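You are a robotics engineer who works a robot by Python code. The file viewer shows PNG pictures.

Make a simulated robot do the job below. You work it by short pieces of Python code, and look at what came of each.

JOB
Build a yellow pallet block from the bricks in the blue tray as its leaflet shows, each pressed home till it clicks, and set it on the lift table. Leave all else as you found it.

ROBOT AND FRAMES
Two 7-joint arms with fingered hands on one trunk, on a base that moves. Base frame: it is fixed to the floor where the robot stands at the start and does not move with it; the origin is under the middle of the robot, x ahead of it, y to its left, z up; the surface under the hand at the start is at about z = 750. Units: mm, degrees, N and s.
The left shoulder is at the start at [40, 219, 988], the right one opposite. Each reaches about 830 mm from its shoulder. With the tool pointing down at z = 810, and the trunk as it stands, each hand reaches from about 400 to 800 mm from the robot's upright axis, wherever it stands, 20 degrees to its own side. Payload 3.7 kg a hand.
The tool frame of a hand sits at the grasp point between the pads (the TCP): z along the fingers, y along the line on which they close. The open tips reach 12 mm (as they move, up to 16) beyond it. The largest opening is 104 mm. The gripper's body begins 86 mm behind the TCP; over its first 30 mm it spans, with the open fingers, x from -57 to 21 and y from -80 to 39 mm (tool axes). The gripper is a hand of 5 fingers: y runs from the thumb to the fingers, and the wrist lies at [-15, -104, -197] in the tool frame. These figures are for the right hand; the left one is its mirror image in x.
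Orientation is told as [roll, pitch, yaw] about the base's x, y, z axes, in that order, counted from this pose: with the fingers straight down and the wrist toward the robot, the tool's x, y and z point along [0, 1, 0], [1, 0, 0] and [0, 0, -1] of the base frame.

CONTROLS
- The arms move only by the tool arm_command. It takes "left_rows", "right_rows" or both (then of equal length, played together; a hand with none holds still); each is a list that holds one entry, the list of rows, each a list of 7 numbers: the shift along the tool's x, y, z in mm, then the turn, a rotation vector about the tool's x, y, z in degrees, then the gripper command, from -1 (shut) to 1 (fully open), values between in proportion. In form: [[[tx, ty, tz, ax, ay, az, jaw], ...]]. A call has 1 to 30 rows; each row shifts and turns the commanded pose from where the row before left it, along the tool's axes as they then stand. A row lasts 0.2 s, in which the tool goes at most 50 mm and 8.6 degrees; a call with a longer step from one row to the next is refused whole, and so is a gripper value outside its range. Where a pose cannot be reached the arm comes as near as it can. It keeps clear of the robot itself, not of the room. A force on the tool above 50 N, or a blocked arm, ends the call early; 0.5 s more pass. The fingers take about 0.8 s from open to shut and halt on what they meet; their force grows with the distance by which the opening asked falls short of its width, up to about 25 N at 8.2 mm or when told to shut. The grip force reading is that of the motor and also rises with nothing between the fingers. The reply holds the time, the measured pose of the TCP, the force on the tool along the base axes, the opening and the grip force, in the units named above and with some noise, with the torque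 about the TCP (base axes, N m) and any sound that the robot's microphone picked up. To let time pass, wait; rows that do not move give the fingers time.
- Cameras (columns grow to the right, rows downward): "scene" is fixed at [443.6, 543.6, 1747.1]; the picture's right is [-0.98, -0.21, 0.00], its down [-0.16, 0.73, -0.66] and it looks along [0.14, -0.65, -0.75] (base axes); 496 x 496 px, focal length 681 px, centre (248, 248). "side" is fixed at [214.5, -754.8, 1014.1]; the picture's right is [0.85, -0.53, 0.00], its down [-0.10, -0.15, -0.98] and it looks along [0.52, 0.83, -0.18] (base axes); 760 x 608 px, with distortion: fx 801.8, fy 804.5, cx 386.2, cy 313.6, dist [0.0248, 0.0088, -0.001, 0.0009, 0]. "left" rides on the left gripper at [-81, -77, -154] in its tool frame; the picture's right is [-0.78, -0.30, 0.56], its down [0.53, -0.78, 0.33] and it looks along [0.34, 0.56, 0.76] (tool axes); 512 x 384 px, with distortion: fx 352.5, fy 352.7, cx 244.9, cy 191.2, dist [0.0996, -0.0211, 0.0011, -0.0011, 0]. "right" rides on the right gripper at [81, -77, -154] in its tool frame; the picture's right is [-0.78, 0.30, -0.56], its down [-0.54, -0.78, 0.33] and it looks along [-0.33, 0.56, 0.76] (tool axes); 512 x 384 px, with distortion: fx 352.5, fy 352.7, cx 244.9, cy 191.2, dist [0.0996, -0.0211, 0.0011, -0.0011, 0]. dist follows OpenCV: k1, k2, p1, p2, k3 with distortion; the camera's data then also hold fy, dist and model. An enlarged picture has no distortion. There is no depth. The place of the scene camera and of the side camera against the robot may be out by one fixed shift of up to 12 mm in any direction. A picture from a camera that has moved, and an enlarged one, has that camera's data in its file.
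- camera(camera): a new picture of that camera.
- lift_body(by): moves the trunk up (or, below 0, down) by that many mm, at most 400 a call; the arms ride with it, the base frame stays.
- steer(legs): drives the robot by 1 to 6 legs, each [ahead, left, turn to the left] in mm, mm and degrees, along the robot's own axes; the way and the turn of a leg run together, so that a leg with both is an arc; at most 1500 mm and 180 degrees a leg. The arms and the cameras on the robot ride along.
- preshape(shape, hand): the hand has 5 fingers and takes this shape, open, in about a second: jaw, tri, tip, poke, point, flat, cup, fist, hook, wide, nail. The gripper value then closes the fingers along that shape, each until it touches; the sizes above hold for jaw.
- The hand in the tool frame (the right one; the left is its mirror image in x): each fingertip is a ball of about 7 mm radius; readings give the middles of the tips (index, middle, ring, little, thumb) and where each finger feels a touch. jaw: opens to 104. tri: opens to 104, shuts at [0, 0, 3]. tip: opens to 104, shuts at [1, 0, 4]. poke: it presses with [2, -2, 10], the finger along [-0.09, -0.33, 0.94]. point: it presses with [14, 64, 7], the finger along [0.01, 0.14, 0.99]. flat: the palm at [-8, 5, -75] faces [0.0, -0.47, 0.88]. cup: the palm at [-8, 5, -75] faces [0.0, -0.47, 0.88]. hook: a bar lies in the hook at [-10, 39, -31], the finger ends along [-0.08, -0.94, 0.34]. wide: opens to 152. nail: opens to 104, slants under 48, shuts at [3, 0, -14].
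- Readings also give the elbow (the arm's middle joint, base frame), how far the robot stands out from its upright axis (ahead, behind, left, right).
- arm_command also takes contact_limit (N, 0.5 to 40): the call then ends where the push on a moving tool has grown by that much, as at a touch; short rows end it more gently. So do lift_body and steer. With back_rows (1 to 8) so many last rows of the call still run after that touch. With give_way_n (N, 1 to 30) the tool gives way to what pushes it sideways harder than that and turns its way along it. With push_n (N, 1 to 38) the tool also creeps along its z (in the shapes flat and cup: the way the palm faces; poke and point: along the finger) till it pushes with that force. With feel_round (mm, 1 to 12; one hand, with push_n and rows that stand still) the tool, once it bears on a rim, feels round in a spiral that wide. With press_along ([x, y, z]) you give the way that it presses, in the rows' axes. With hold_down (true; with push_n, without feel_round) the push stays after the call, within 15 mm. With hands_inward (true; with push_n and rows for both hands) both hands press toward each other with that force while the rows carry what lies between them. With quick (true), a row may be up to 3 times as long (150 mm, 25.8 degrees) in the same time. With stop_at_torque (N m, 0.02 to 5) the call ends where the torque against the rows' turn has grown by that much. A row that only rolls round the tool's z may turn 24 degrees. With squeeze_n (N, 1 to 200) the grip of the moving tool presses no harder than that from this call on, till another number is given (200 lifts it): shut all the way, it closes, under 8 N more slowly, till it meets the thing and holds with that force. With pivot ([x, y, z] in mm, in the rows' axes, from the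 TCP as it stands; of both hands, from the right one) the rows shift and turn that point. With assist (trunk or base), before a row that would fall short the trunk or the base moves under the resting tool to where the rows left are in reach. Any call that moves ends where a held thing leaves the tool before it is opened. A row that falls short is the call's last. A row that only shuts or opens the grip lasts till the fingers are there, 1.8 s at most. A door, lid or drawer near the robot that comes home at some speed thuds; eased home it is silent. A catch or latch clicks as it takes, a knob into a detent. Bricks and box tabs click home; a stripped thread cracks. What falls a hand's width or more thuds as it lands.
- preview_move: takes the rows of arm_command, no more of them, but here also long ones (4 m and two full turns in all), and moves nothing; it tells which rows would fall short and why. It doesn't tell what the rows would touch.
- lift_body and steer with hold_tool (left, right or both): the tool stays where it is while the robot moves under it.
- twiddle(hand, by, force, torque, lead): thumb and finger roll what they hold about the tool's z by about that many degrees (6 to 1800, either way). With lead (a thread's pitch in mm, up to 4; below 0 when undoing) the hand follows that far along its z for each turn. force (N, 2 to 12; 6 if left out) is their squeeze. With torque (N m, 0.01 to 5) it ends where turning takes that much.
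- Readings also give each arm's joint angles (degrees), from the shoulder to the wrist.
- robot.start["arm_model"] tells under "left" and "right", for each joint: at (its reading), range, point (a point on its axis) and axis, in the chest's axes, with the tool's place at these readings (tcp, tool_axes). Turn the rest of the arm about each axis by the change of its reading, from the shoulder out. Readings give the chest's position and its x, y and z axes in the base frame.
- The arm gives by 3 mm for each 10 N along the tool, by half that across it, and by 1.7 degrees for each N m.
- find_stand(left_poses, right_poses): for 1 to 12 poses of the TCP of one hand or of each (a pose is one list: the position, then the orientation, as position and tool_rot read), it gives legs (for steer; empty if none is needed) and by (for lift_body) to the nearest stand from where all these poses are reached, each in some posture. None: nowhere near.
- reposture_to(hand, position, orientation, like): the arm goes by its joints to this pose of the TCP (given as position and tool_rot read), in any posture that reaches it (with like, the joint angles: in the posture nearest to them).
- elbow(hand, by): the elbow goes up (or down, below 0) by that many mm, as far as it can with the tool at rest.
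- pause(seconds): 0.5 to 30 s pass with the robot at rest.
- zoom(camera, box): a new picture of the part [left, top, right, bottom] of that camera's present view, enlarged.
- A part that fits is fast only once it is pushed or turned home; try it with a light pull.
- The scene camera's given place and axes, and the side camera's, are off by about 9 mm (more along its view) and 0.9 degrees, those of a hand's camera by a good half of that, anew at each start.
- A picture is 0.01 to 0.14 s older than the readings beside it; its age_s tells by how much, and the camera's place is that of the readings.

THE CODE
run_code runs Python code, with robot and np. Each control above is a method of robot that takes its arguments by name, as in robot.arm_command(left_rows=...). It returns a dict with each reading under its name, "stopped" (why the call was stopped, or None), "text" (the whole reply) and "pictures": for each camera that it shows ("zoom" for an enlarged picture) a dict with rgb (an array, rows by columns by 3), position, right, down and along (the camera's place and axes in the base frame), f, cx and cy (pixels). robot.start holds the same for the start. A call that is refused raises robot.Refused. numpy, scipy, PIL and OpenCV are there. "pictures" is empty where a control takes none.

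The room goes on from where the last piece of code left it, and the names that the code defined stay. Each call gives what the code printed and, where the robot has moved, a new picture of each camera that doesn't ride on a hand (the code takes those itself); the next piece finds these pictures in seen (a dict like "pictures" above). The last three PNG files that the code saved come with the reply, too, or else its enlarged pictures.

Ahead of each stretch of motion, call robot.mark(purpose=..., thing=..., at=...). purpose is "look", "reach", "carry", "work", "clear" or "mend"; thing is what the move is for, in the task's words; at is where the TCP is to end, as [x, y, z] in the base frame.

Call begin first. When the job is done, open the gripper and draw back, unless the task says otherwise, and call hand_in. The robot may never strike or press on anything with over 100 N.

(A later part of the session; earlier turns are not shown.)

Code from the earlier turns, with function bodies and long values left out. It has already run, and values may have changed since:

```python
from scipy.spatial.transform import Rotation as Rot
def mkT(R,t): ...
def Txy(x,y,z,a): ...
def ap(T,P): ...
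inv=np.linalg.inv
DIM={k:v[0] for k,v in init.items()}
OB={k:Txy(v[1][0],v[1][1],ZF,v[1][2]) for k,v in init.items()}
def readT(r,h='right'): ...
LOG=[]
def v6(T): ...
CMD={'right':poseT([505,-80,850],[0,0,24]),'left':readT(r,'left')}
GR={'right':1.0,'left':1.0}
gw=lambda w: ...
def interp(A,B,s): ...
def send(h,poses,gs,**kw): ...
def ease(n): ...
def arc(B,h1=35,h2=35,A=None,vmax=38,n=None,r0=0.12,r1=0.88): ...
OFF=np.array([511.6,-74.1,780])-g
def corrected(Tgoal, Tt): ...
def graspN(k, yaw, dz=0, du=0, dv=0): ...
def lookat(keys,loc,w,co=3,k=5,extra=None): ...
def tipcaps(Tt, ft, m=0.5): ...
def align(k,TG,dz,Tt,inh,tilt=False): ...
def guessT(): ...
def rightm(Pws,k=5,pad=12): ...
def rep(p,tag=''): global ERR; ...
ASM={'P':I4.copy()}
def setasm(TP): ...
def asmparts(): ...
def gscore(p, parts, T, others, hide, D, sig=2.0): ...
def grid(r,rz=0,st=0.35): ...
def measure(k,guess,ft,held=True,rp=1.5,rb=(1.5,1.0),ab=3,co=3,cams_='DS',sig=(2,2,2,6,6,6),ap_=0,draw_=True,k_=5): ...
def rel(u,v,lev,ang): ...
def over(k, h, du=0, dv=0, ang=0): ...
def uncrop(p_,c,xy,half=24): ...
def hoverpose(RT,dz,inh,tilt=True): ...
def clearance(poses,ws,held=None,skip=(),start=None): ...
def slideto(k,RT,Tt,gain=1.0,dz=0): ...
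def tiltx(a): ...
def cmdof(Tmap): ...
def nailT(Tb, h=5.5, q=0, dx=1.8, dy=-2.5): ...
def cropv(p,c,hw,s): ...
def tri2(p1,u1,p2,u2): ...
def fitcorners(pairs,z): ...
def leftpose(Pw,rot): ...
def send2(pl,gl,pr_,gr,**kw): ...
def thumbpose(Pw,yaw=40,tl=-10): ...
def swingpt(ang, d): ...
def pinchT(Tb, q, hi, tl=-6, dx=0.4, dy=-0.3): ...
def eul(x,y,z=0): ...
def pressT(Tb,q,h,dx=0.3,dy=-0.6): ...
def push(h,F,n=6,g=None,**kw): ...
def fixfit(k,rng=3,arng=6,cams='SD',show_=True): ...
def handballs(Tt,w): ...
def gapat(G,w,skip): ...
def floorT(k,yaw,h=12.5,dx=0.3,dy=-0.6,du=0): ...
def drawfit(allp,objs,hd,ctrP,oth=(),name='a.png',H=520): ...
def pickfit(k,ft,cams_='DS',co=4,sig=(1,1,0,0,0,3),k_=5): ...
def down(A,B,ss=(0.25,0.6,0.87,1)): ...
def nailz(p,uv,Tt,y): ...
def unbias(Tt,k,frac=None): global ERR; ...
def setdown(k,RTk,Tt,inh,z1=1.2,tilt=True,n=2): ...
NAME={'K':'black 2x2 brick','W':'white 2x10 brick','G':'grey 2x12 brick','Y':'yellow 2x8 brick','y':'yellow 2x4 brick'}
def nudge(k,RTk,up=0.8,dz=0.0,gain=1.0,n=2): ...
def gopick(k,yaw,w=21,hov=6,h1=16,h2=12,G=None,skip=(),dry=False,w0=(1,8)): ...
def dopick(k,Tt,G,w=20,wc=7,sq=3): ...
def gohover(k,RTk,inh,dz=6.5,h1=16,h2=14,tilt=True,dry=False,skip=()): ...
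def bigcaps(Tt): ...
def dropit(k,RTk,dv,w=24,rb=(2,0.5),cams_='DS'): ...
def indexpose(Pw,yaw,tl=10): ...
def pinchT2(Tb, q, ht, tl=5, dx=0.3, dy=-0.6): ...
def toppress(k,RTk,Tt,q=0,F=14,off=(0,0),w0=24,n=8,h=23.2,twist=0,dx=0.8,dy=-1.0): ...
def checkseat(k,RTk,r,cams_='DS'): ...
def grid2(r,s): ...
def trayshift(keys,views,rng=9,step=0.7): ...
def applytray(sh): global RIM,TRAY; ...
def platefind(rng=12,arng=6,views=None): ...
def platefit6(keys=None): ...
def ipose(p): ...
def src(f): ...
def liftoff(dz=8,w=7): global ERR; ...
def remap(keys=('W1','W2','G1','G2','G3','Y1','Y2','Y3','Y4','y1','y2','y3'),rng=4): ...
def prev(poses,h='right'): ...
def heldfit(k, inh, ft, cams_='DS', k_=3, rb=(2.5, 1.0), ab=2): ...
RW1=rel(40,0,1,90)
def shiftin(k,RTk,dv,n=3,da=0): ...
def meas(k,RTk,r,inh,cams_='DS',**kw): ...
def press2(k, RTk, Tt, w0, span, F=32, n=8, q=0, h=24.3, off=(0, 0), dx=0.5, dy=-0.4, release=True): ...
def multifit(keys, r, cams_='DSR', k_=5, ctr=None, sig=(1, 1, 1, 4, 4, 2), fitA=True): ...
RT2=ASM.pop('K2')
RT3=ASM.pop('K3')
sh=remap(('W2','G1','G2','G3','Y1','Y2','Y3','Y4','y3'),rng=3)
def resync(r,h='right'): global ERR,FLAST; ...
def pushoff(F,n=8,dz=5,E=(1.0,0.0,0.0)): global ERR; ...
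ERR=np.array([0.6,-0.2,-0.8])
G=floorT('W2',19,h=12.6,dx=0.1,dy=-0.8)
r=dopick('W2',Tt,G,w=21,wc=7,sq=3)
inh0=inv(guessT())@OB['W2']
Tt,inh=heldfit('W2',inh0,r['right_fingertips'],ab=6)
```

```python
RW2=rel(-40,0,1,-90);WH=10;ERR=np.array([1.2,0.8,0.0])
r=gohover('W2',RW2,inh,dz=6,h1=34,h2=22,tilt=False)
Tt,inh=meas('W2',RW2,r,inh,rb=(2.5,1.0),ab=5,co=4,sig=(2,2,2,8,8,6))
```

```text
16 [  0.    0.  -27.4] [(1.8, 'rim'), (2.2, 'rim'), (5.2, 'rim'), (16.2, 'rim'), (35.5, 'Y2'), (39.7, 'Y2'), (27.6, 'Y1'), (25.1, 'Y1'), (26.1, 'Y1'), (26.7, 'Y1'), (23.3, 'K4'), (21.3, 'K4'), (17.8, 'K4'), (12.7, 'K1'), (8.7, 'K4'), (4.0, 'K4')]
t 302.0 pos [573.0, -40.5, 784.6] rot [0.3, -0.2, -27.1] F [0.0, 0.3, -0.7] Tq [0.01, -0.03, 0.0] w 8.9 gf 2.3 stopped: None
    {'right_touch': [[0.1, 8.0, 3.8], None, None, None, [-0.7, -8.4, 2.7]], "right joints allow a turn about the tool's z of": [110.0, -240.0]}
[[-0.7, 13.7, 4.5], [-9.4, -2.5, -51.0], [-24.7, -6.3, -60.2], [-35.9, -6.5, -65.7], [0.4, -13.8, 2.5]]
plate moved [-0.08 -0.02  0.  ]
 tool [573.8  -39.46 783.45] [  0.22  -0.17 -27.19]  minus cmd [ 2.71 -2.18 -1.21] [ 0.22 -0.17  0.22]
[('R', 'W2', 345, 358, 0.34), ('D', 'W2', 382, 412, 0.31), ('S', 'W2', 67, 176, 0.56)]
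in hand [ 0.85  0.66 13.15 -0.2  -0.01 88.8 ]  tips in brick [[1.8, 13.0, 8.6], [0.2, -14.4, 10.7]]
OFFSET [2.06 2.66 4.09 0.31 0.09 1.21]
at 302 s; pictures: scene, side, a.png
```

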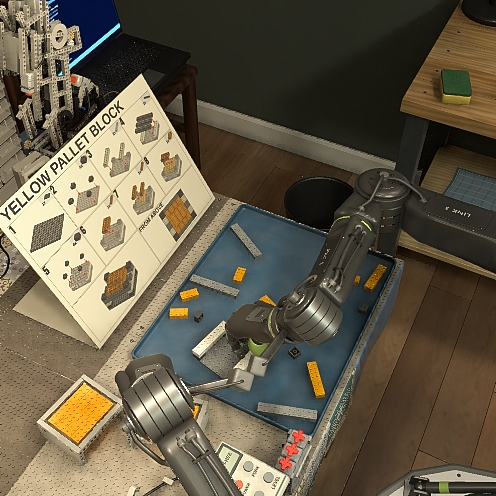

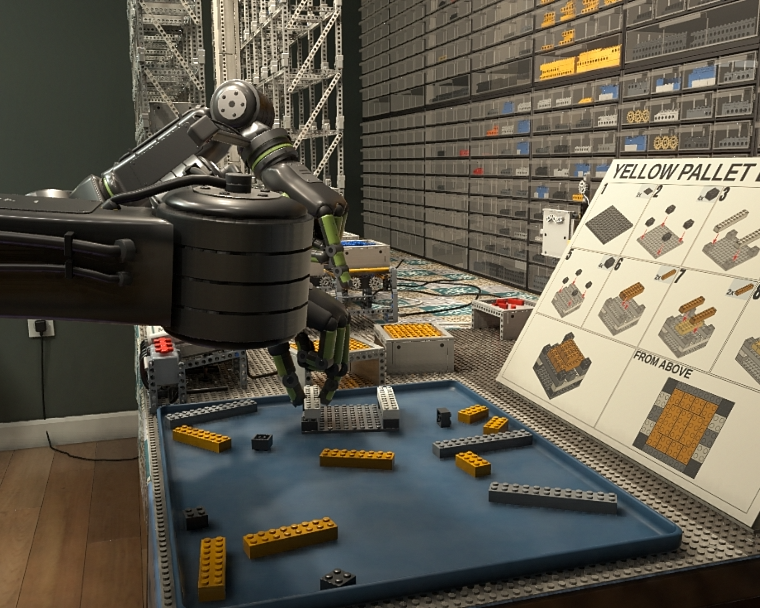

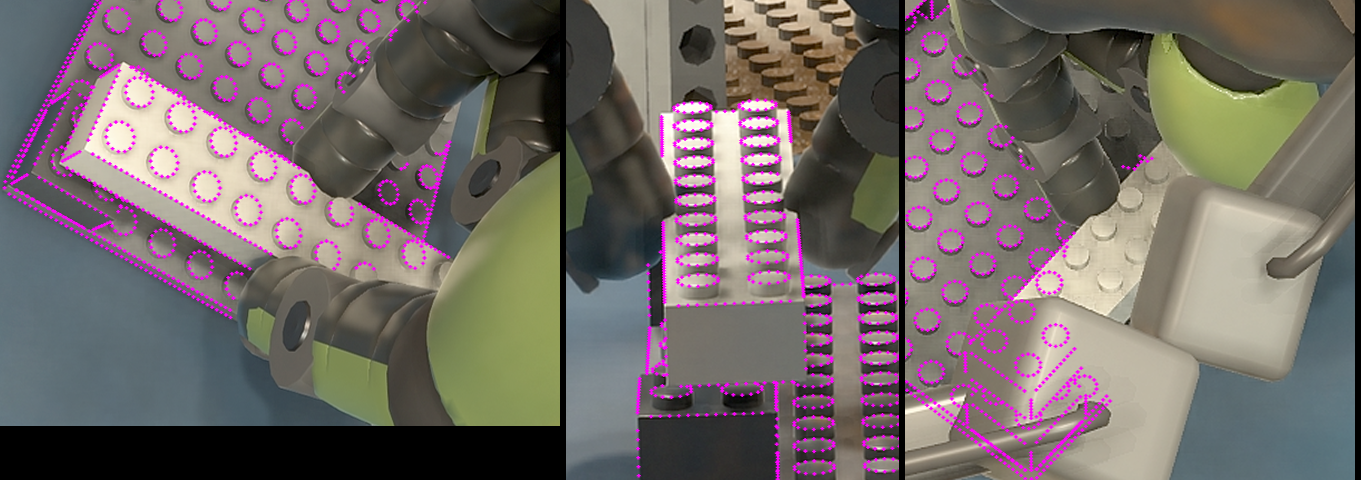

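```python
r=setdown('W2',RW2,Tt,inh,z1=2.7,tilt=False,n=2)
Tt,inh=meas('W2',RW2,r,inh,cams_='D',ab=2)
```

```text
t 303.3 pos [570.0, -35.0, 782.1] rot [0.0, -0.1, -28.4] F [0.5, 0.2, 0.5] Tq [-0.02, -0.02, -0.02] w 8.8 gf 3.5 stopped: None
    {'left_mean force': [0.25, -0.25, -0.07], 'right_mean force': [-0.05, -0.3, 0.31], 'right_touch': [[1.3, 9.2, 5.1], None, None, None, [0.9, -7.3, 3.4]], "right joints allow a turn about the tool's z of": [90.0, -240.0]}
plate moved [ 0.03  0.24 -0.01]
 tool [571.33 -34.89 782.8 ] [  0.12  -0.14 -28.48]  minus cmd [ 1.68 -0.68 -0.46] [ 0.12 -0.14  0.13]
[('R', 'W2', 333, 344, 0.28), ('D', 'W2', 434, 456, 0.35)]
in hand [ 1.19  0.88 13.12  0.48 -0.52 89.82]  tips in brick [[-0.2, 13.6, 8.1], [1.1, -13.7, 9.7]]
OFFSET [-0.93 -1.41  3.57 -0.48  0.1  -1.1 ]
at 303 s; pictures: scene, side, a.png
```

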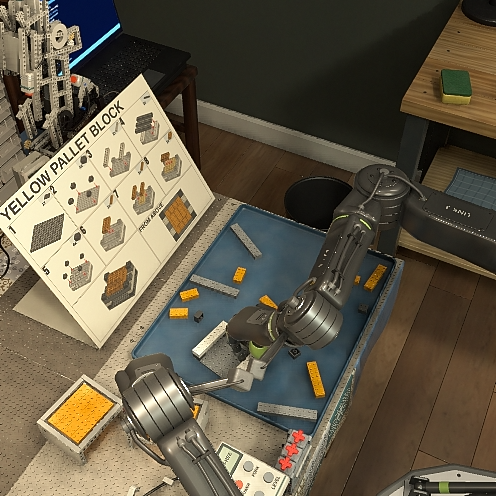

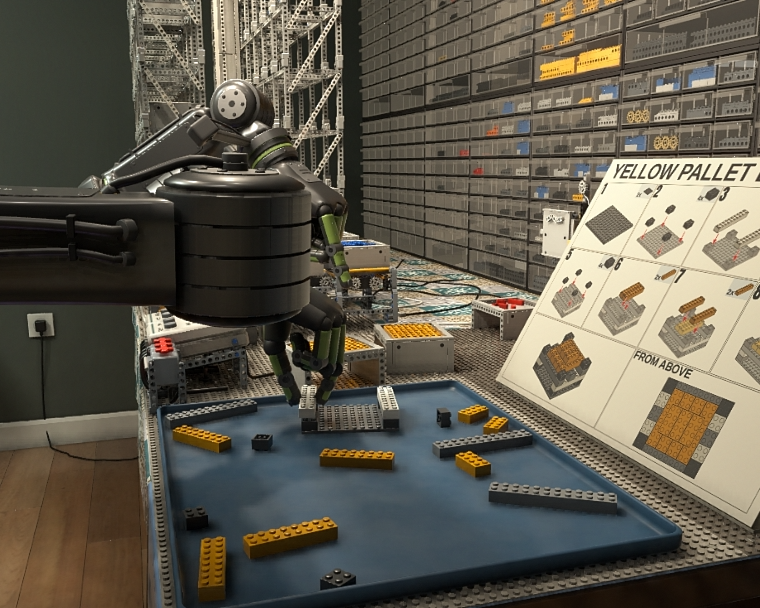

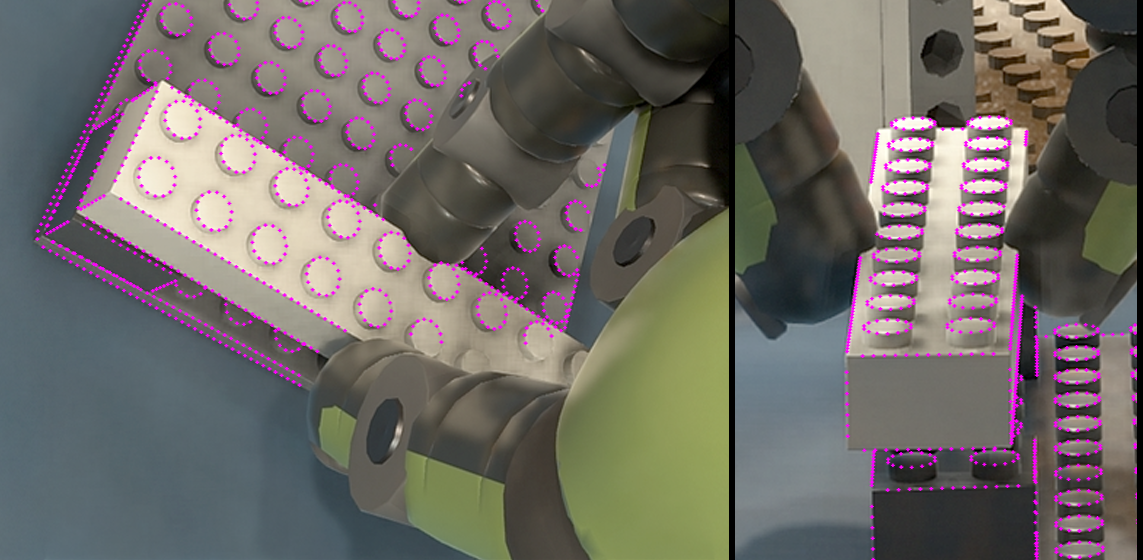

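```python
def trim(k,RTk,z1,gain=0.85,ga=0.8,n=3,tgt=(0,0),tilt=0):
    TG=OB['P']@RTk;o=v6(inv(TG)@OB[k]);A=CMD['right']
    d=TG[:3,:3]@np.array([gain*(tgt[0]-o[0]),gain*(tgt[1]-o[1]),z1-o[2]])
    R=TG[:3,:3]@Rot.from_rotvec(np.radians([-tilt*o[3],-tilt*o[4],-ga*o[5]])).as_matrix()@TG[:3,:3].T
    c=OB[k][:3,3]+OFF-ERR;B=mkT(R@A[:3,:3],c+R@(A[:3,3]-c)+d)
    U=B.copy();U[2,3]=A[2,3]+0.3*(B[2,3]-A[2,3])
    robot.mark(purpose='carry',thing=NAME[k[0]],at=B[:3,3].tolist())
    return send('right',[U]+[B]*n,GR['right'])
r=trim('W2',RW2,2.4)
Tt,inh=meas('W2',RW2,r,inh,cams_='D',ab=2)
```

```text
t 304.2 pos [569.9, -36.0, 782.7] rot [0.0, 0.0, -27.7] F [-0.4, -0.4, -0.9] Tq [0.01, 0.04, 0.01] w 9.7 gf 3.0 stopped: None
    {'left_mean force': [-0.12, -0.22, 0.48], 'right_mean force': [0.25, -0.39, -0.07], 'right_touch': [[1.4, 9.3, 3.9], None, None, None, [1.1, -6.8, 2.3]], "right joints allow a turn about the tool's z of": [110.0, -240.0]}
plate moved [-0.01  0.12  0.02]
 tool [571.36 -36.11 781.34] [  0.07  -0.06 -27.58]  minus cmd [ 0.99 -0.63 -0.75] [ 0.07 -0.06  0.15]
[('R', 'W2', 325, 339, 0.25), ('D', 'W2', 380, 410, 0.36)]
in hand [ 1.56  0.89 12.87  2.27 -1.8  90.76]  tips in brick [[0.8, 10.7, 7.7], [1.6, -14.0, 9.0]]
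OFFSET [-0.12 -0.84  2.39 -2.5   0.37 -1.18]
at 304 s; pictures: scene, side, a.png
```

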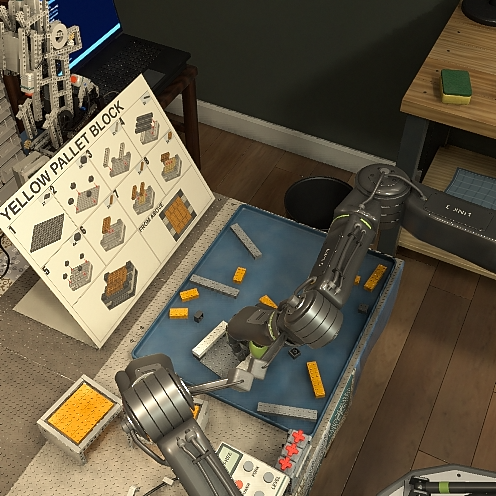

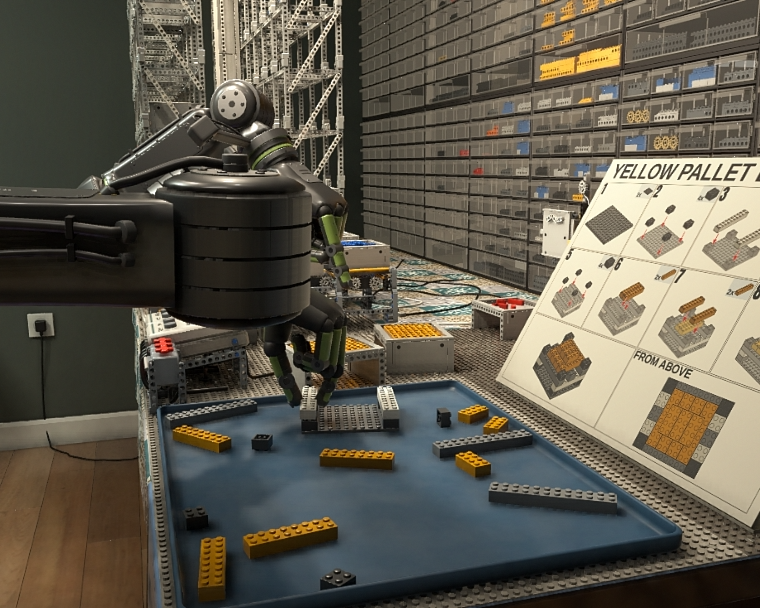

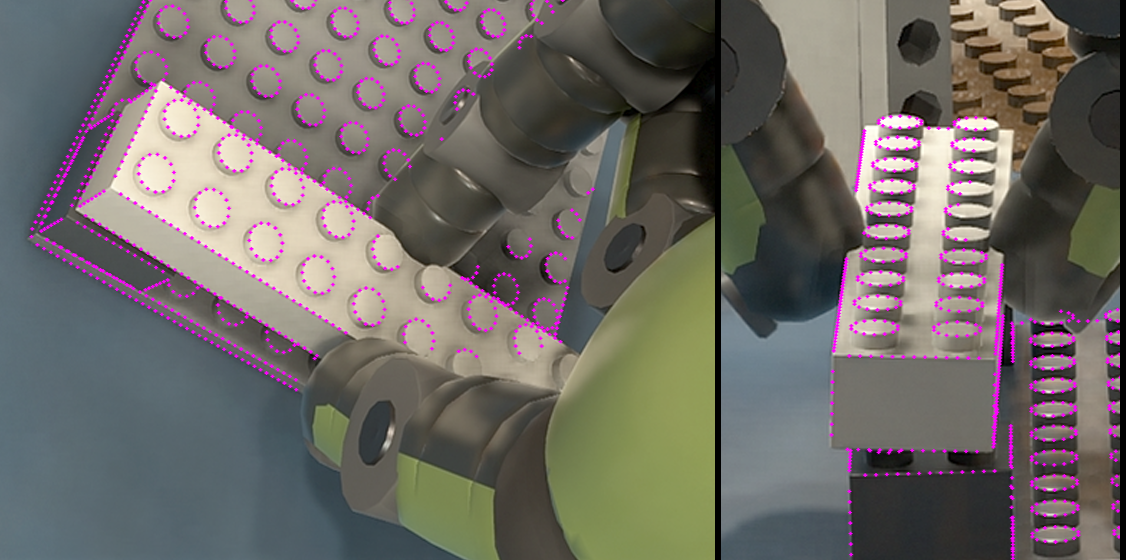

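```python
r=trim('W2',RW2,1.7,gain=1.0,ga=1.6,n=2)
Tt,inh=meas('W2',RW2,r,inh,cams_='D',ab=2)
```

```text
t 304.9 pos [570.4, -37.4, 780.9] rot [-0.1, 0.1, -25.8] F [0.5, 0.3, 0.2] Tq [0.0, -0.01, 0.0] w 9.8 gf 2.7 stopped: None
    {'right_touch': [[1.0, 8.5, 4.0], None, None, None, [1.1, -6.9, 3.1]], "right joints allow a turn about the tool's z of": [110.0, -230.0]}
plate moved [-0.01 -0.1  -0.  ]
 tool [572.82 -36.66 781.05] [ -0.02  -0.02 -25.8 ]  minus cmd [ 1.72 -0.64 -0.36] [-0.02 -0.02  0.03]
[('R', 'W2', 326, 339, 0.33), ('D', 'W2', 401, 425, 0.38)]
in hand [ 1.56  0.79 12.73  2.42 -1.96 90.45]  tips in brick [[0.8, 10.8, 7.6], [1.5, -13.9, 8.8]]
OFFSET [-0.4   0.56  2.19 -2.75  0.23  0.91]
at 305 s; pictures: scene, side, a.png
```

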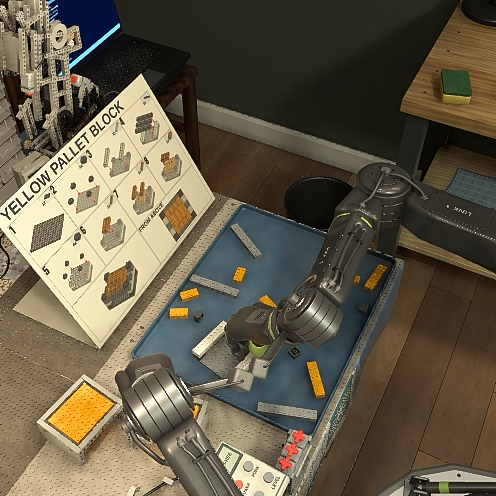

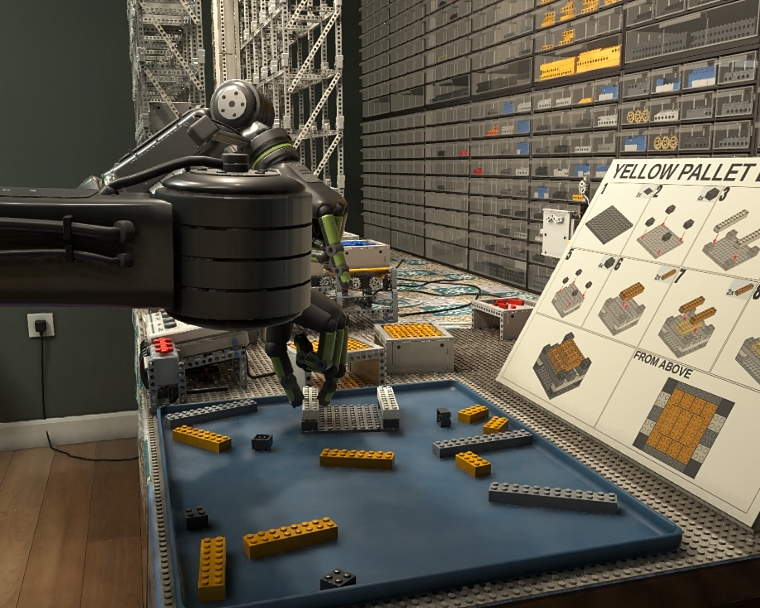

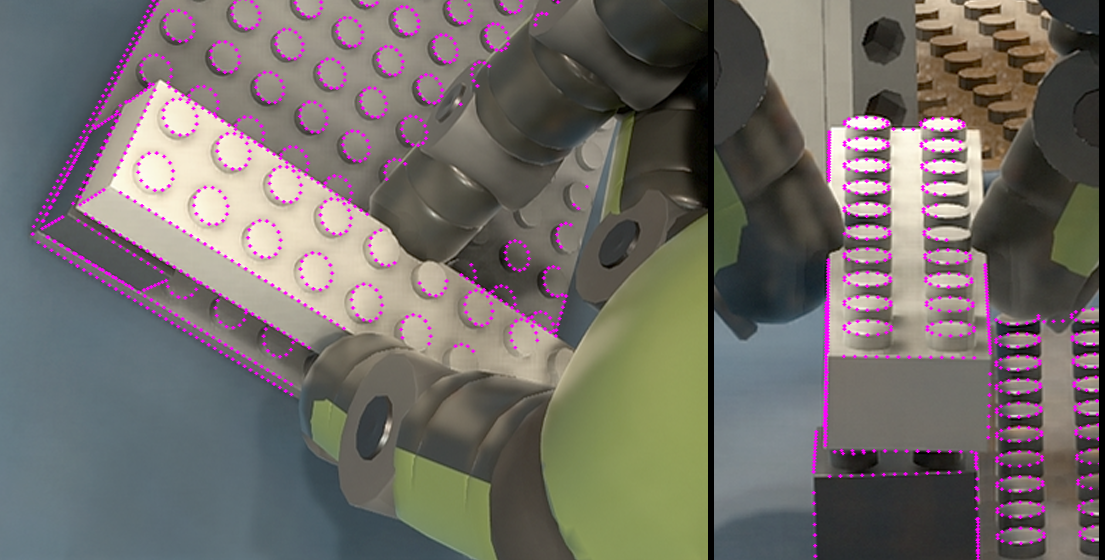

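```python
r=trim('W2',RW2,1.3,gain=0.8,ga=0.9,n=2)
Tt,inh=meas('W2',RW2,r,inh,cams_='D',ab=2)
```

```text
t 305.6 pos [569.8, -37.1, 781.3] rot [-0.1, 0.2, -26.4] F [0.3, -0.1, 0.0] Tq [-0.03, -0.02, -0.02] w 9.8 gf 3.6 stopped: None
    {'right_touch': [[0.5, 8.5, 5.8], None, None, None, [1.5, -7.2, 3.5]], "right joints allow a turn about the tool's z of": [110.0, -240.0]}
plate moved [ 0.04 -0.24 -0.03]
 tool [571.32 -37.21 780.59] [  0.03   0.01 -26.39]  minus cmd [ 0.78 -1.13  0.08] [0.03 0.01 0.27]
[('R', 'W2', 324, 339, 0.28), ('D', 'W2', 354, 375, 0.31)]
in hand [ 1.48  0.93 12.61  1.47 -1.19 90.24]  tips in brick [[0.8, 10.8, 7.2], [1.4, -13.9, 8.9]]
OFFSET [ 0.62 -0.4   1.84 -1.7   0.19  0.57]
at 306 s; pictures: scene, side, a.png
```

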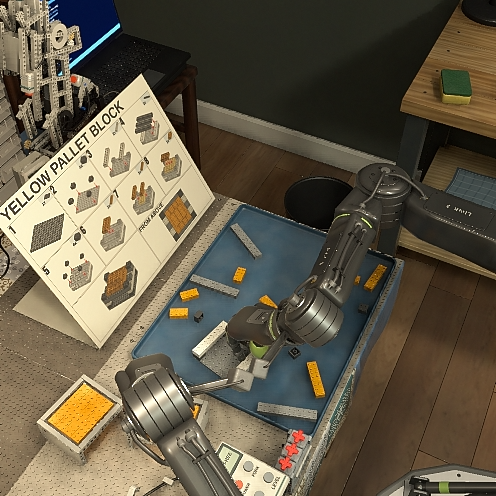

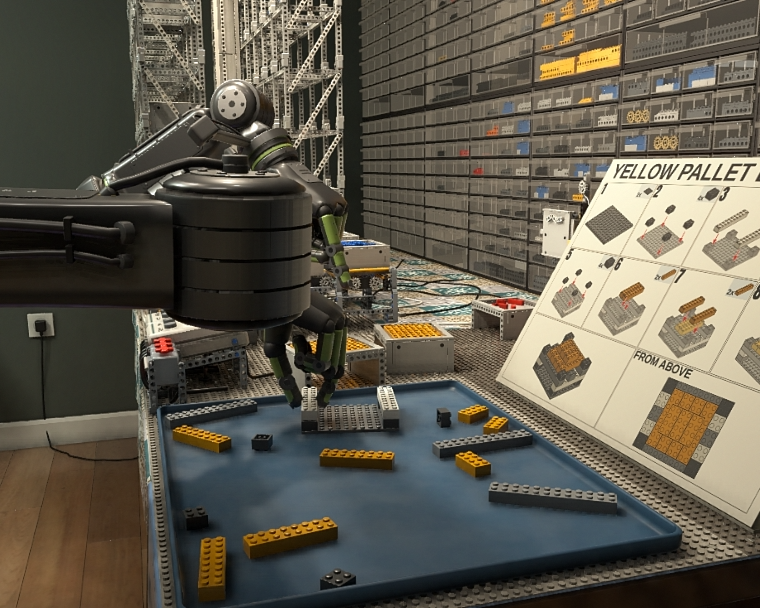

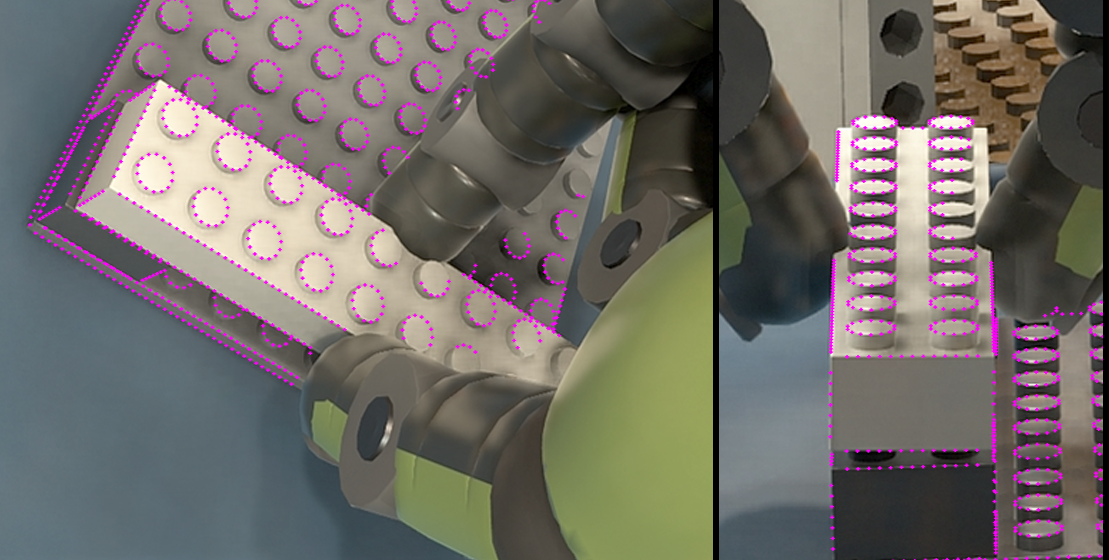

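```python
r=trim('W2',RW2,1.3,gain=0.7,ga=0.8,n=2)
Tt,inh=meas('W2',RW2,r,inh,cams_='D',ab=2)
```

```text
t 306.4 pos [569.9, -36.8, 780.9] rot [0.0, 0.0, -26.9] F [0.0, 0.1, 2.2] Tq [-0.03, -0.01, 0.02] w 10.0 gf 3.0 stopped: None
    {'right_touch': [[1.0, 9.1, 3.5], None, None, None, [-0.6, -7.2, 2.7]], "right joints allow a turn about the tool's z of": [110.0, -240.0]}
plate moved [-0.28  0.1   0.12]
 tool [571.53 -36.4  780.05] [ -0.02  -0.01 -26.88]  minus cmd [ 0.55 -0.59  0.07] [-0.02 -0.01  0.23]
[('R', 'W2', 324, 337, 0.24), ('D', 'W2', 357, 379, 0.3)]
in hand [ 1.3   0.86 12.28  1.83 -1.07 89.43]  tips in brick [[0.8, 10.8, 6.9], [0.3, -13.8, 8.7]]
OFFSET [ 0.02 -0.37  1.7  -1.82  0.45  0.77]
at 306 s; pictures: scene, side, a.png
```

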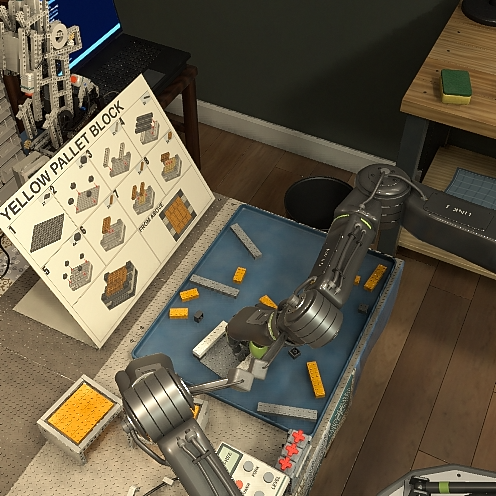

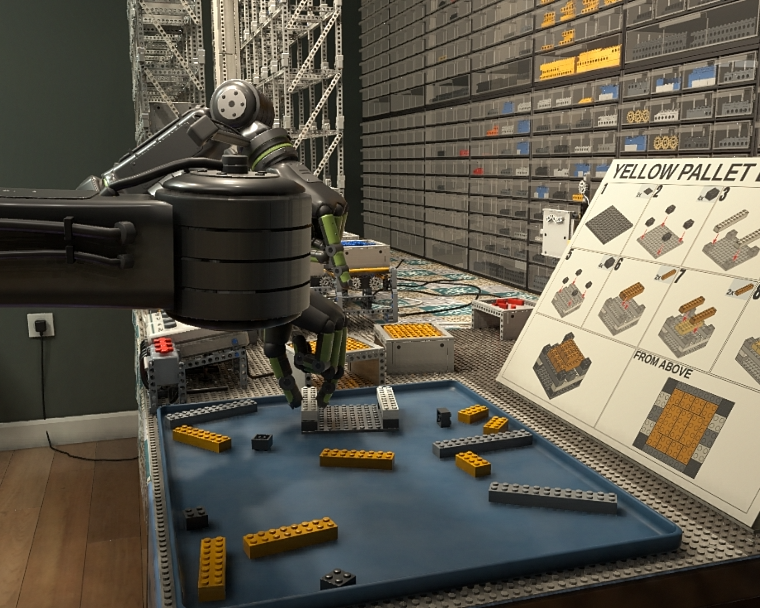

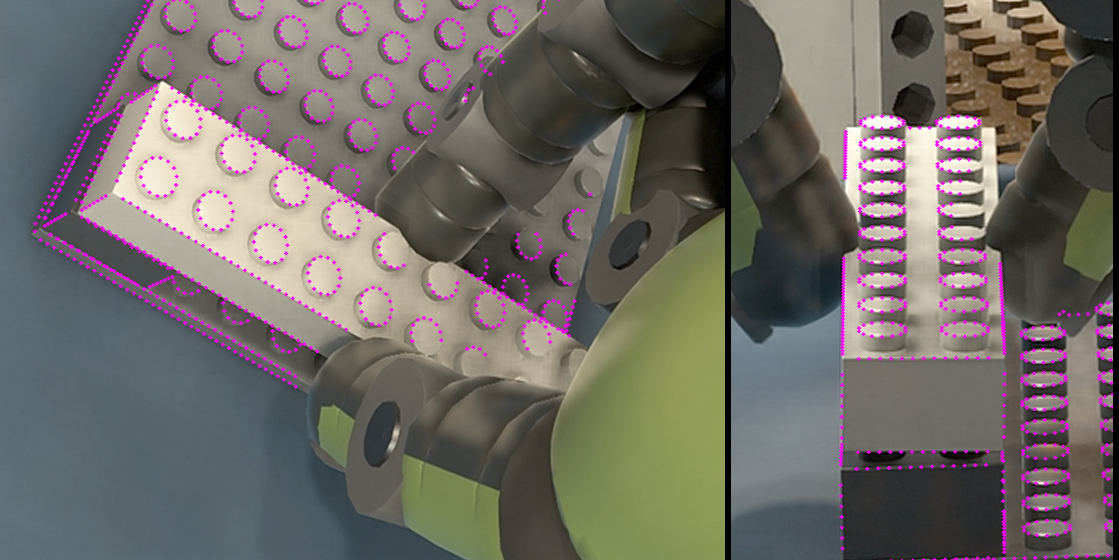

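```python
r=shiftin('W2',RW2,[0,0.6,0.2],n=3,da=-1.0)
Tt,inh=meas('W2',RW2,r,inh,cams_='D',ab=2)
```

```text
t 307.0 pos [570.5, -36.6, 781.1] rot [-0.1, 0.1, -27.9] F [-1.4, -0.5, 1.9] Tq [0.05, 0.0, 0.04] w 10.1 gf 2.8 stopped: None
    {'left_mean force': [0.44, 0.14, -0.22], 'right_mean force': [-0.79, 0.3, 2.19], 'right_touch': [[0.8, 9.4, 3.8], None, None, None, [-0.4, -8.5, 3.0]], "right joints allow a turn about the tool's z of": [110.0, -240.0]}
plate moved [-0.01 -0.11  0.  ]
 tool [572.15 -36.6  779.63] [ -0.02   0.02 -27.9 ]  minus cmd [ 0.64 -0.52 -0.55] [-0.02  0.02  0.21]
[('R', 'W2', 318, 335, 0.25), ('D', 'W2', 356, 378, 0.33)]
in hand [ 1.16  0.6  12.07  1.47 -1.4  89.1 ]  tips in brick [[0.7, 11.1, 6.7], [0.1, -13.5, 8.5]]
OFFSET [-0.05  0.04  1.45 -1.84  0.03  0.07]
at 307 s; pictures: scene, side, a.png
```

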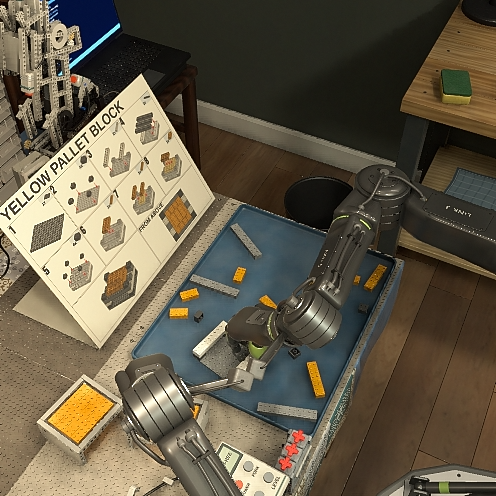

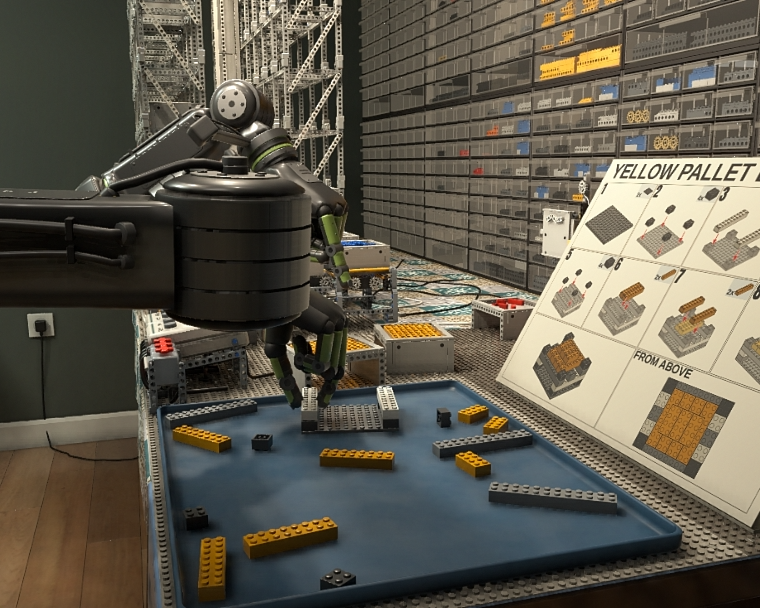

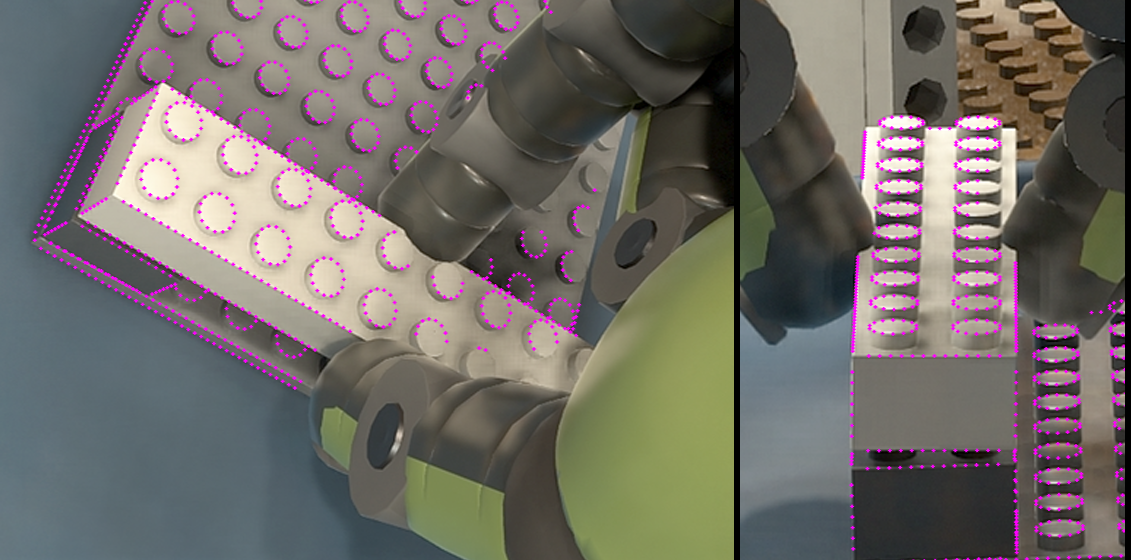

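```python
def toppress(k,RTk,Tt,q=0,off=(0,0),w0=24,h=23.8,dx=0.8,dy=-1.0,release=True):
    TG=OB['P']@RTk@Txy(off[0],off[1],0,0)
    A=CMD['right'];U=corrected(pressT(TG,q,h+2.5,dx=dx,dy=dy),Tt);B=corrected(pressT(TG,q,h,dx=dx,dy=dy),Tt)
    if release:
        robot.mark(purpose='clear',thing=NAME[k[0]],at=A[:3,3].tolist());send('right',[A],gw(w0))
    robot.mark(purpose='work',thing=NAME[k[0]],at=B[:3,3].tolist())
    an=np.degrees(Rot.from_matrix(A[:3,:3].T@U[:3,:3]).magnitude());ss=(0.3,0.75,1) if an<17 else ease(int(an/6)+1)
    ps=[]
    for s in ss:
        T=interp(A,U,s);T[2,3]=A[2,3]+(U[2,3]-A[2,3])*min(1,s*1.25);ps.append(T)
    return send('right',ps+[U,B],[gw(w0)]*(len(ps)-1)+[gw(14),gw(1),gw(1)],squeeze_n=3)
def seat(k,RTk,r,cams_='DS',z=0.3):
    Tt,_=measure(k,RTk@Txy(0,0,z,0),r['right_fingertips'],held=False,rp=3.0,ap_=2.1,rb=(1,0.5),ab=0.5 if DIM[k][0]>4 else 1,cams_=cams_,k_=3 if DIM[k][0]>4 else 4,sig=(1,1,1,2,2,2))
    print('PLATE',v6(OB['P'])[[0,1,5]],'SEAT',v6(inv(OB['P']@RTk)@OB[k]));return Tt
r=toppress('W2',RW2,Tt,q=90,off=(0,1.5))
r=pushoff(33,n=9,E=(1.5,0.3,0))
Tt=seat('W2',RW2,r,cams_='D')
```

```text
t 308.3 pos [572.4, -36.8, 780.3] rot [-0.1, 0.2, -27.8] F [0.1, -0.6, -0.6] Tq [0.01, -0.03, -0.01] w 24.8 gf 0.0 stopped: None
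    {'left_mean force': [-0.03, -0.27, -0.2], 'right_mean force': [-0.12, -0.16, 0.94], "right joints allow a turn about the tool's z of": [110.0, -240.0]}
t 310.8 pos [573.5, -38.0, 791.6] rot [0.2, -0.2, -27.3] F [-0.2, -0.1, 0.3] Tq [-0.01, 0.02, -0.01] w 0.0 gf 2.9 stopped: None
    {"right joints allow a turn about the tool's z of": [100.0, -230.0]}
t 312.7 pos [573.3, -34.5, 789.5] rot [0.9, -0.5, -27.5] F [-4.7, 2.9, 34.0] Tq [0.05, 0.34, 0.03] w 0.0 gf 2.8 stopped: None
    {'left_mean force': [-0.07, 0.08, 0.04], 'right_mean force': [-4.74, 1.61, 25.4], 'right_touch': [None, None, None, None, [-3.0, -6.1, 9.9]], "right joints allow a turn about the tool's z of": [110.0, -240.0]}
[[2.0, 5.6, 3.9], [-7.8, -3.1, -52.2], [-25.7, -6.1, -60.3], [-35.8, -7.3, -65.7], [-3.7, -3.9, 1.9]]
t 313.8 pos [573.5, -38.9, 799.5] rot [0.2, -0.3, -27.2] F [-0.5, 0.8, -0.6] Tq [-0.01, 0.01, 0.0] w 0.0 gf 3.6 stopped: None
    {"right joints allow a turn about the tool's z of": [100.0, -230.0]}
plate moved [ 0.18 -0.05  0.  ]
 tool [574.8  -38.01 799.43] [  0.11  -0.11 -27.37]  minus cmd [ 1.3   0.89 -0.07] [ 0.09 -0.1  -0.08]
[('R', 'W2', 366, 369, 0.32), ('D', 'W2', 515, 543, 0.33)]
in hand [ 1.08 -2.19 32.59 -4.28  4.15 89.67]  tips in brick [[-1.0, 11.7, 27.5], [2.0, 0.0, 30.2]]
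PLATE [609.17 -54.53 -27.08] SEAT [-0.05  0.12  0.68  5.51  0.01 -0.04]
at 314 s; pictures: scene, side, a.png
```

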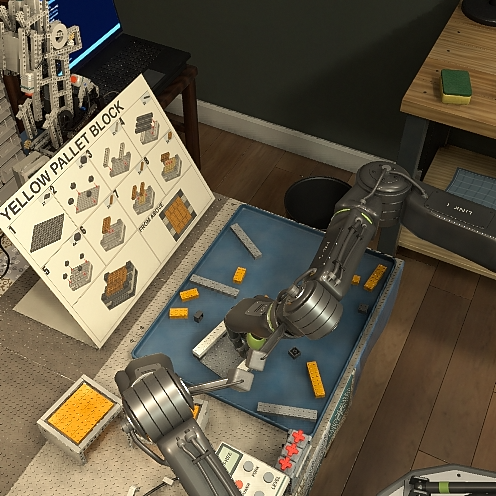

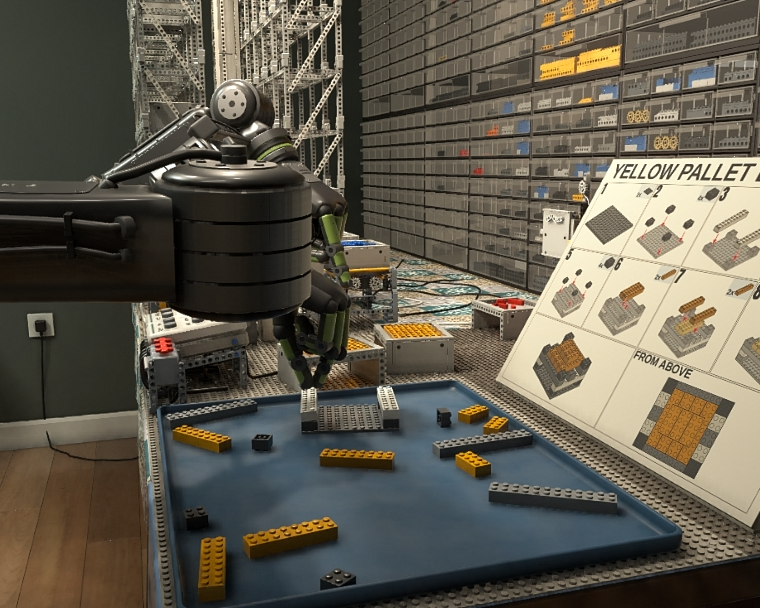

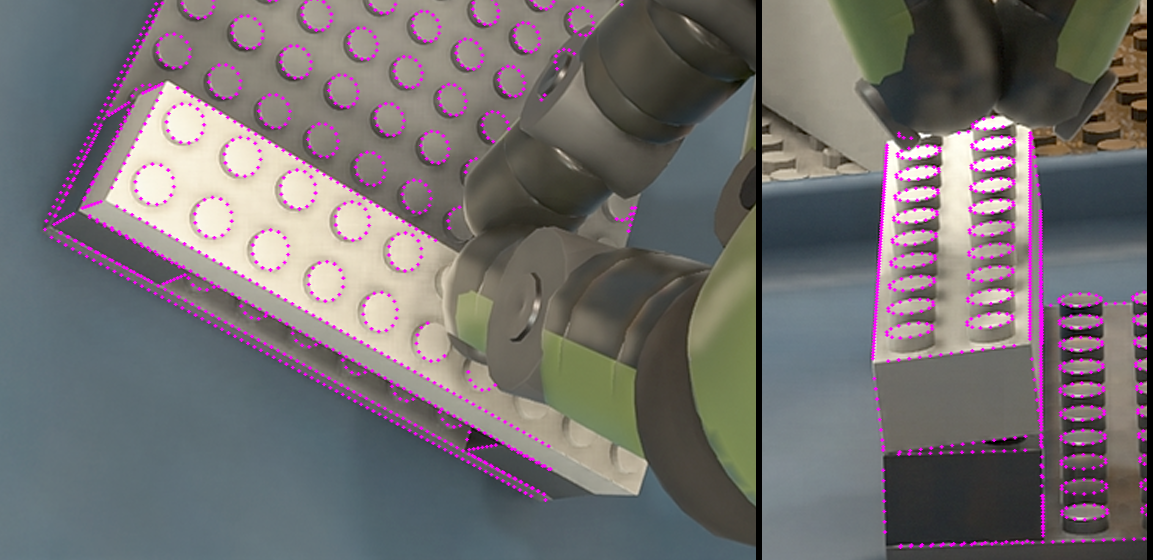

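```python
def gopress2(k,RTk,q,span,off=(0,0),h=25.0,h1=3,h2=4,w0=None,dx=0.0,dy=-0.9):
    TG=OB['P']@RTk@Txy(off[0],off[1],0,0);w=span-15.7
    B=cmdof(pressT(TG,q,h,dx=dx,dy=dy));ps=arc(B,h1=h1,h2=h2);w0=w if w0 is None else w0
    ws=list(np.linspace(w0,w,max(len(ps)-3,2)))+[w]*9;ws=ws[:len(ps)+1]
    robot.mark(purpose='work',thing=NAME[k[0]],at=B[:3,3].tolist())
    r=send('right',ps+[B],[gw(x) for x in ws],squeeze_n=200);print(len(ps),r['right_fingertips']);return r
def tipsover(k,RTk,r,cams_='DS'):
    sv_=ASM.get(k);ASM[k]=inv(OB['P'])@OB[k]
    Tt,_=measure(None,None,r['right_fingertips'],held=False,rp=1.5,ap_=0.7,cams_=cams_,k_=2,co=4)
    if sv_ is None: del ASM[k]
    t=ap(inv(OB['P']@RTk)@Tt,np.array(r['right_fingertips'])[[0,4]]);print('tips',t.round(1).tolist());return Tt,t
def centrepress(k,RTk,t,off=(0,0),F=33,n=9,z=20.3,E=(1.5,0.3,0),dz=5):
    TG=OB['P']@RTk;m=t.mean(0);d=TG[:3,:3]@np.array([off[0]-m[0],off[1]-m[1],min(0,z-t[:,2].min())]);B=Txy(*d,0)@CMD['right']
    robot.mark(purpose='work',thing=NAME[k[0]],at=B[:3,3].tolist())
    U=B.copy();U[2,3]-=0.5*d[2]
    send('right',[U,B],GR['right']);return pushoff(F,n=n,E=E,dz=dz)
ERR=np.array([1.4,0.6,0.5])
r=gopress2('W2',RW2,180,64,off=(0,2.0),h=26,w0=4)
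Tt,t=tipsover('W2',RW2,r)
```

```text
t 317.5 pos [575.1, -34.3, 790.8] rot [0.0, -0.3, 63.0] F [0.1, -0.1, -0.2] Tq [-0.02, 0.03, -0.02] w 48.0 gf 0.1 stopped: None
    {"right joints allow a turn about the tool's z of": [190.0, -140.0]}
15 [[0.0, 31.1, 3.5], [-8.3, -3.2, -47.5], [-25.5, -6.7, -55.9], [-35.1, -7.6, -61.7], [0.0, -32.0, 3.1]]
[('R', 'A', 1170, 1354, 0.37), ('D', 'A', 2178, 2321, 0.32), ('S', 'A', 1329, 1781, 0.28)]
plate moved [ 0.04 -0.25  0.  ]
 tool [575.46 -36.56 791.02] [ 0.01 -0.12 62.94]  minus cmd [ 1.36  0.17 -0.63] [-0.02 -0.1   0.02]
tips [[-31.8, 2.1, 21.4], [31.3, 2.1, 21.7]]
at 317 s; pictures: scene, side, a.png
```

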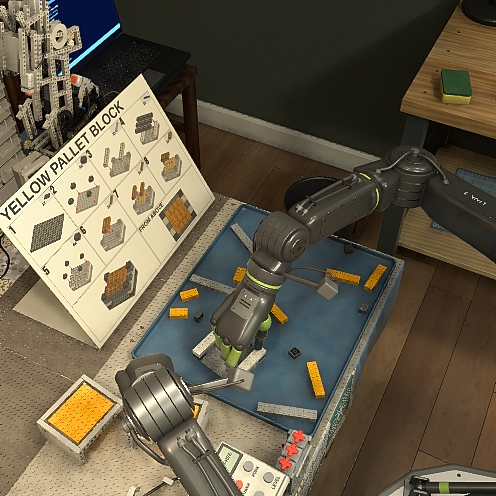

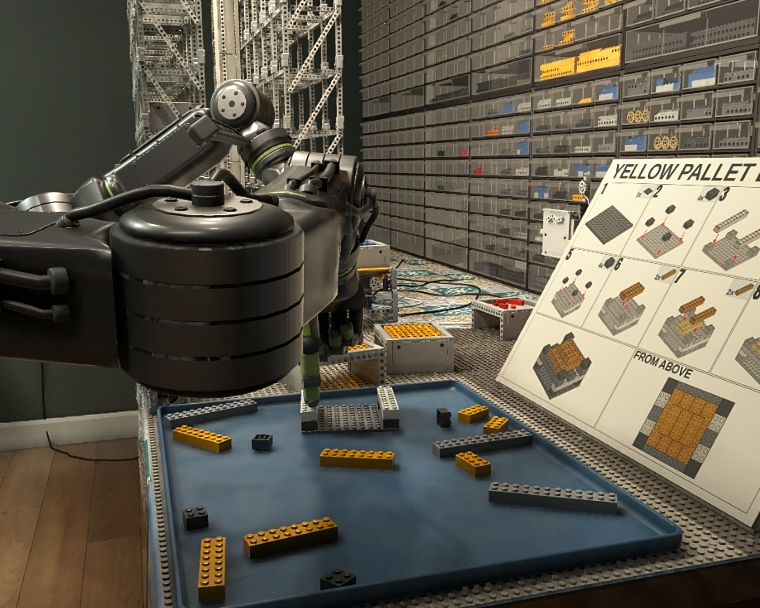

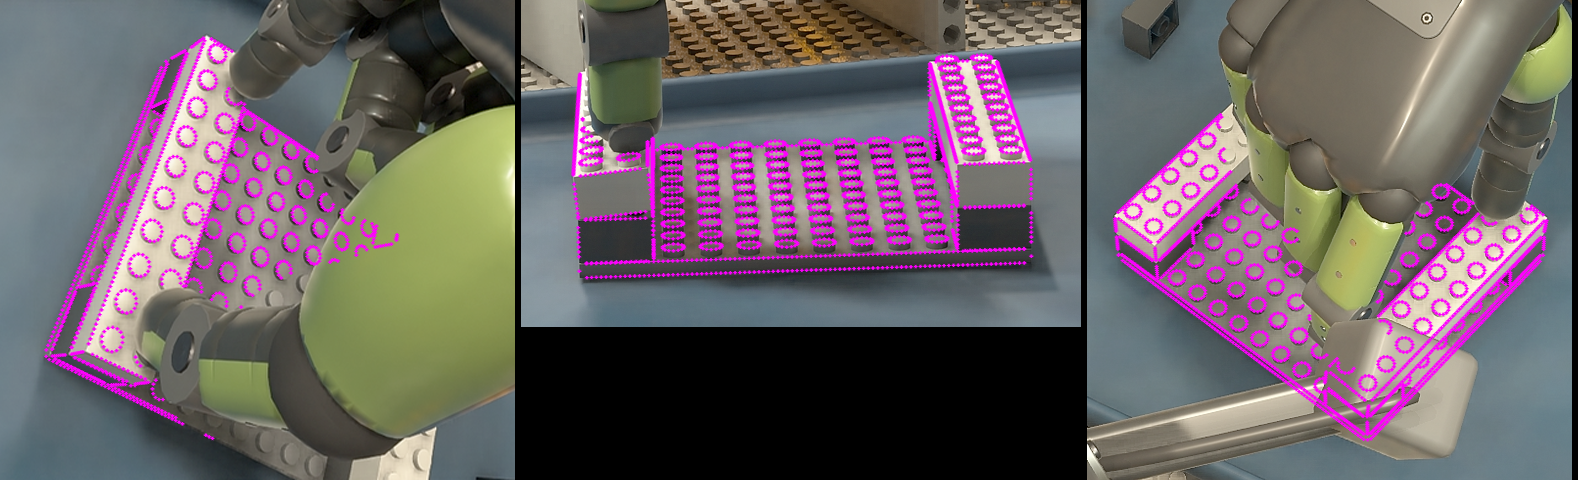

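```python
robot.mark(purpose='work',thing=NAME['W'],at=(Txy(0,0,-3,0)@CMD['right'])[:3,3].tolist())
r=pushoff(33,n=9,E=(0.6,-1.0,0))
Tt=seat('W2',RW2,r)
```

```text
t 319.8 pos [574.3, -36.5, 789.0] rot [-0.7, 0.4, 62.9] F [-2.8, -4.9, 32.1] Tq [-0.85, 0.46, 0.09] w 48.4 gf 0.0 stopped: None
    {'left_mean force': [0.11, -0.05, 0.08], 'right_mean force': [-1.81, -2.41, 26.1], 'right_touch': [[0.6, 33.5, 11.0], None, None, None, [0.7, -36.5, 11.5]], "right joints allow a turn about the tool's z of": [190.0, -140.0]}
[[0.3, 30.2, 3.7], [-8.3, -3.2, -47.5], [-25.5, -6.7, -55.9], [-35.1, -7.6, -61.7], [-0.2, -32.5, 3.5]]
t 320.9 pos [573.9, -35.7, 798.2] rot [0.0, -0.1, 63.1] F [0.1, -0.6, 0.1] Tq [0.01, 0.03, 0.0] w 48.3 gf 0.1 stopped: None
    {"right joints allow a turn about the tool's z of": [190.0, -140.0]}
plate moved [-0.75  3.65 -3.31]
 tool [575.16 -36.55 798.  ] [ 0.01 -0.05 63.11]  minus cmd [ 1.26 -0.85 -0.2 ] [-0.02 -0.04  0.19]
[('R', 'W2', 498, 508, 0.34), ('D', 'W2', 301, 335, 0.32), ('S', 'W2', 346, 530, 0.28)]
in hand [   2.44    5.42   31.54    0.59   -0.58 -176.53]  tips in brick [[-25.6, 1.2, 27.5], [37.2, 4.9, 28.7]]
PLATE [610.08 -51.18 -30.38] SEAT [-0.1   0.08  0.22  0.41  0.44  0.03]
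at 321 s; pictures: scene, side, a.png
```

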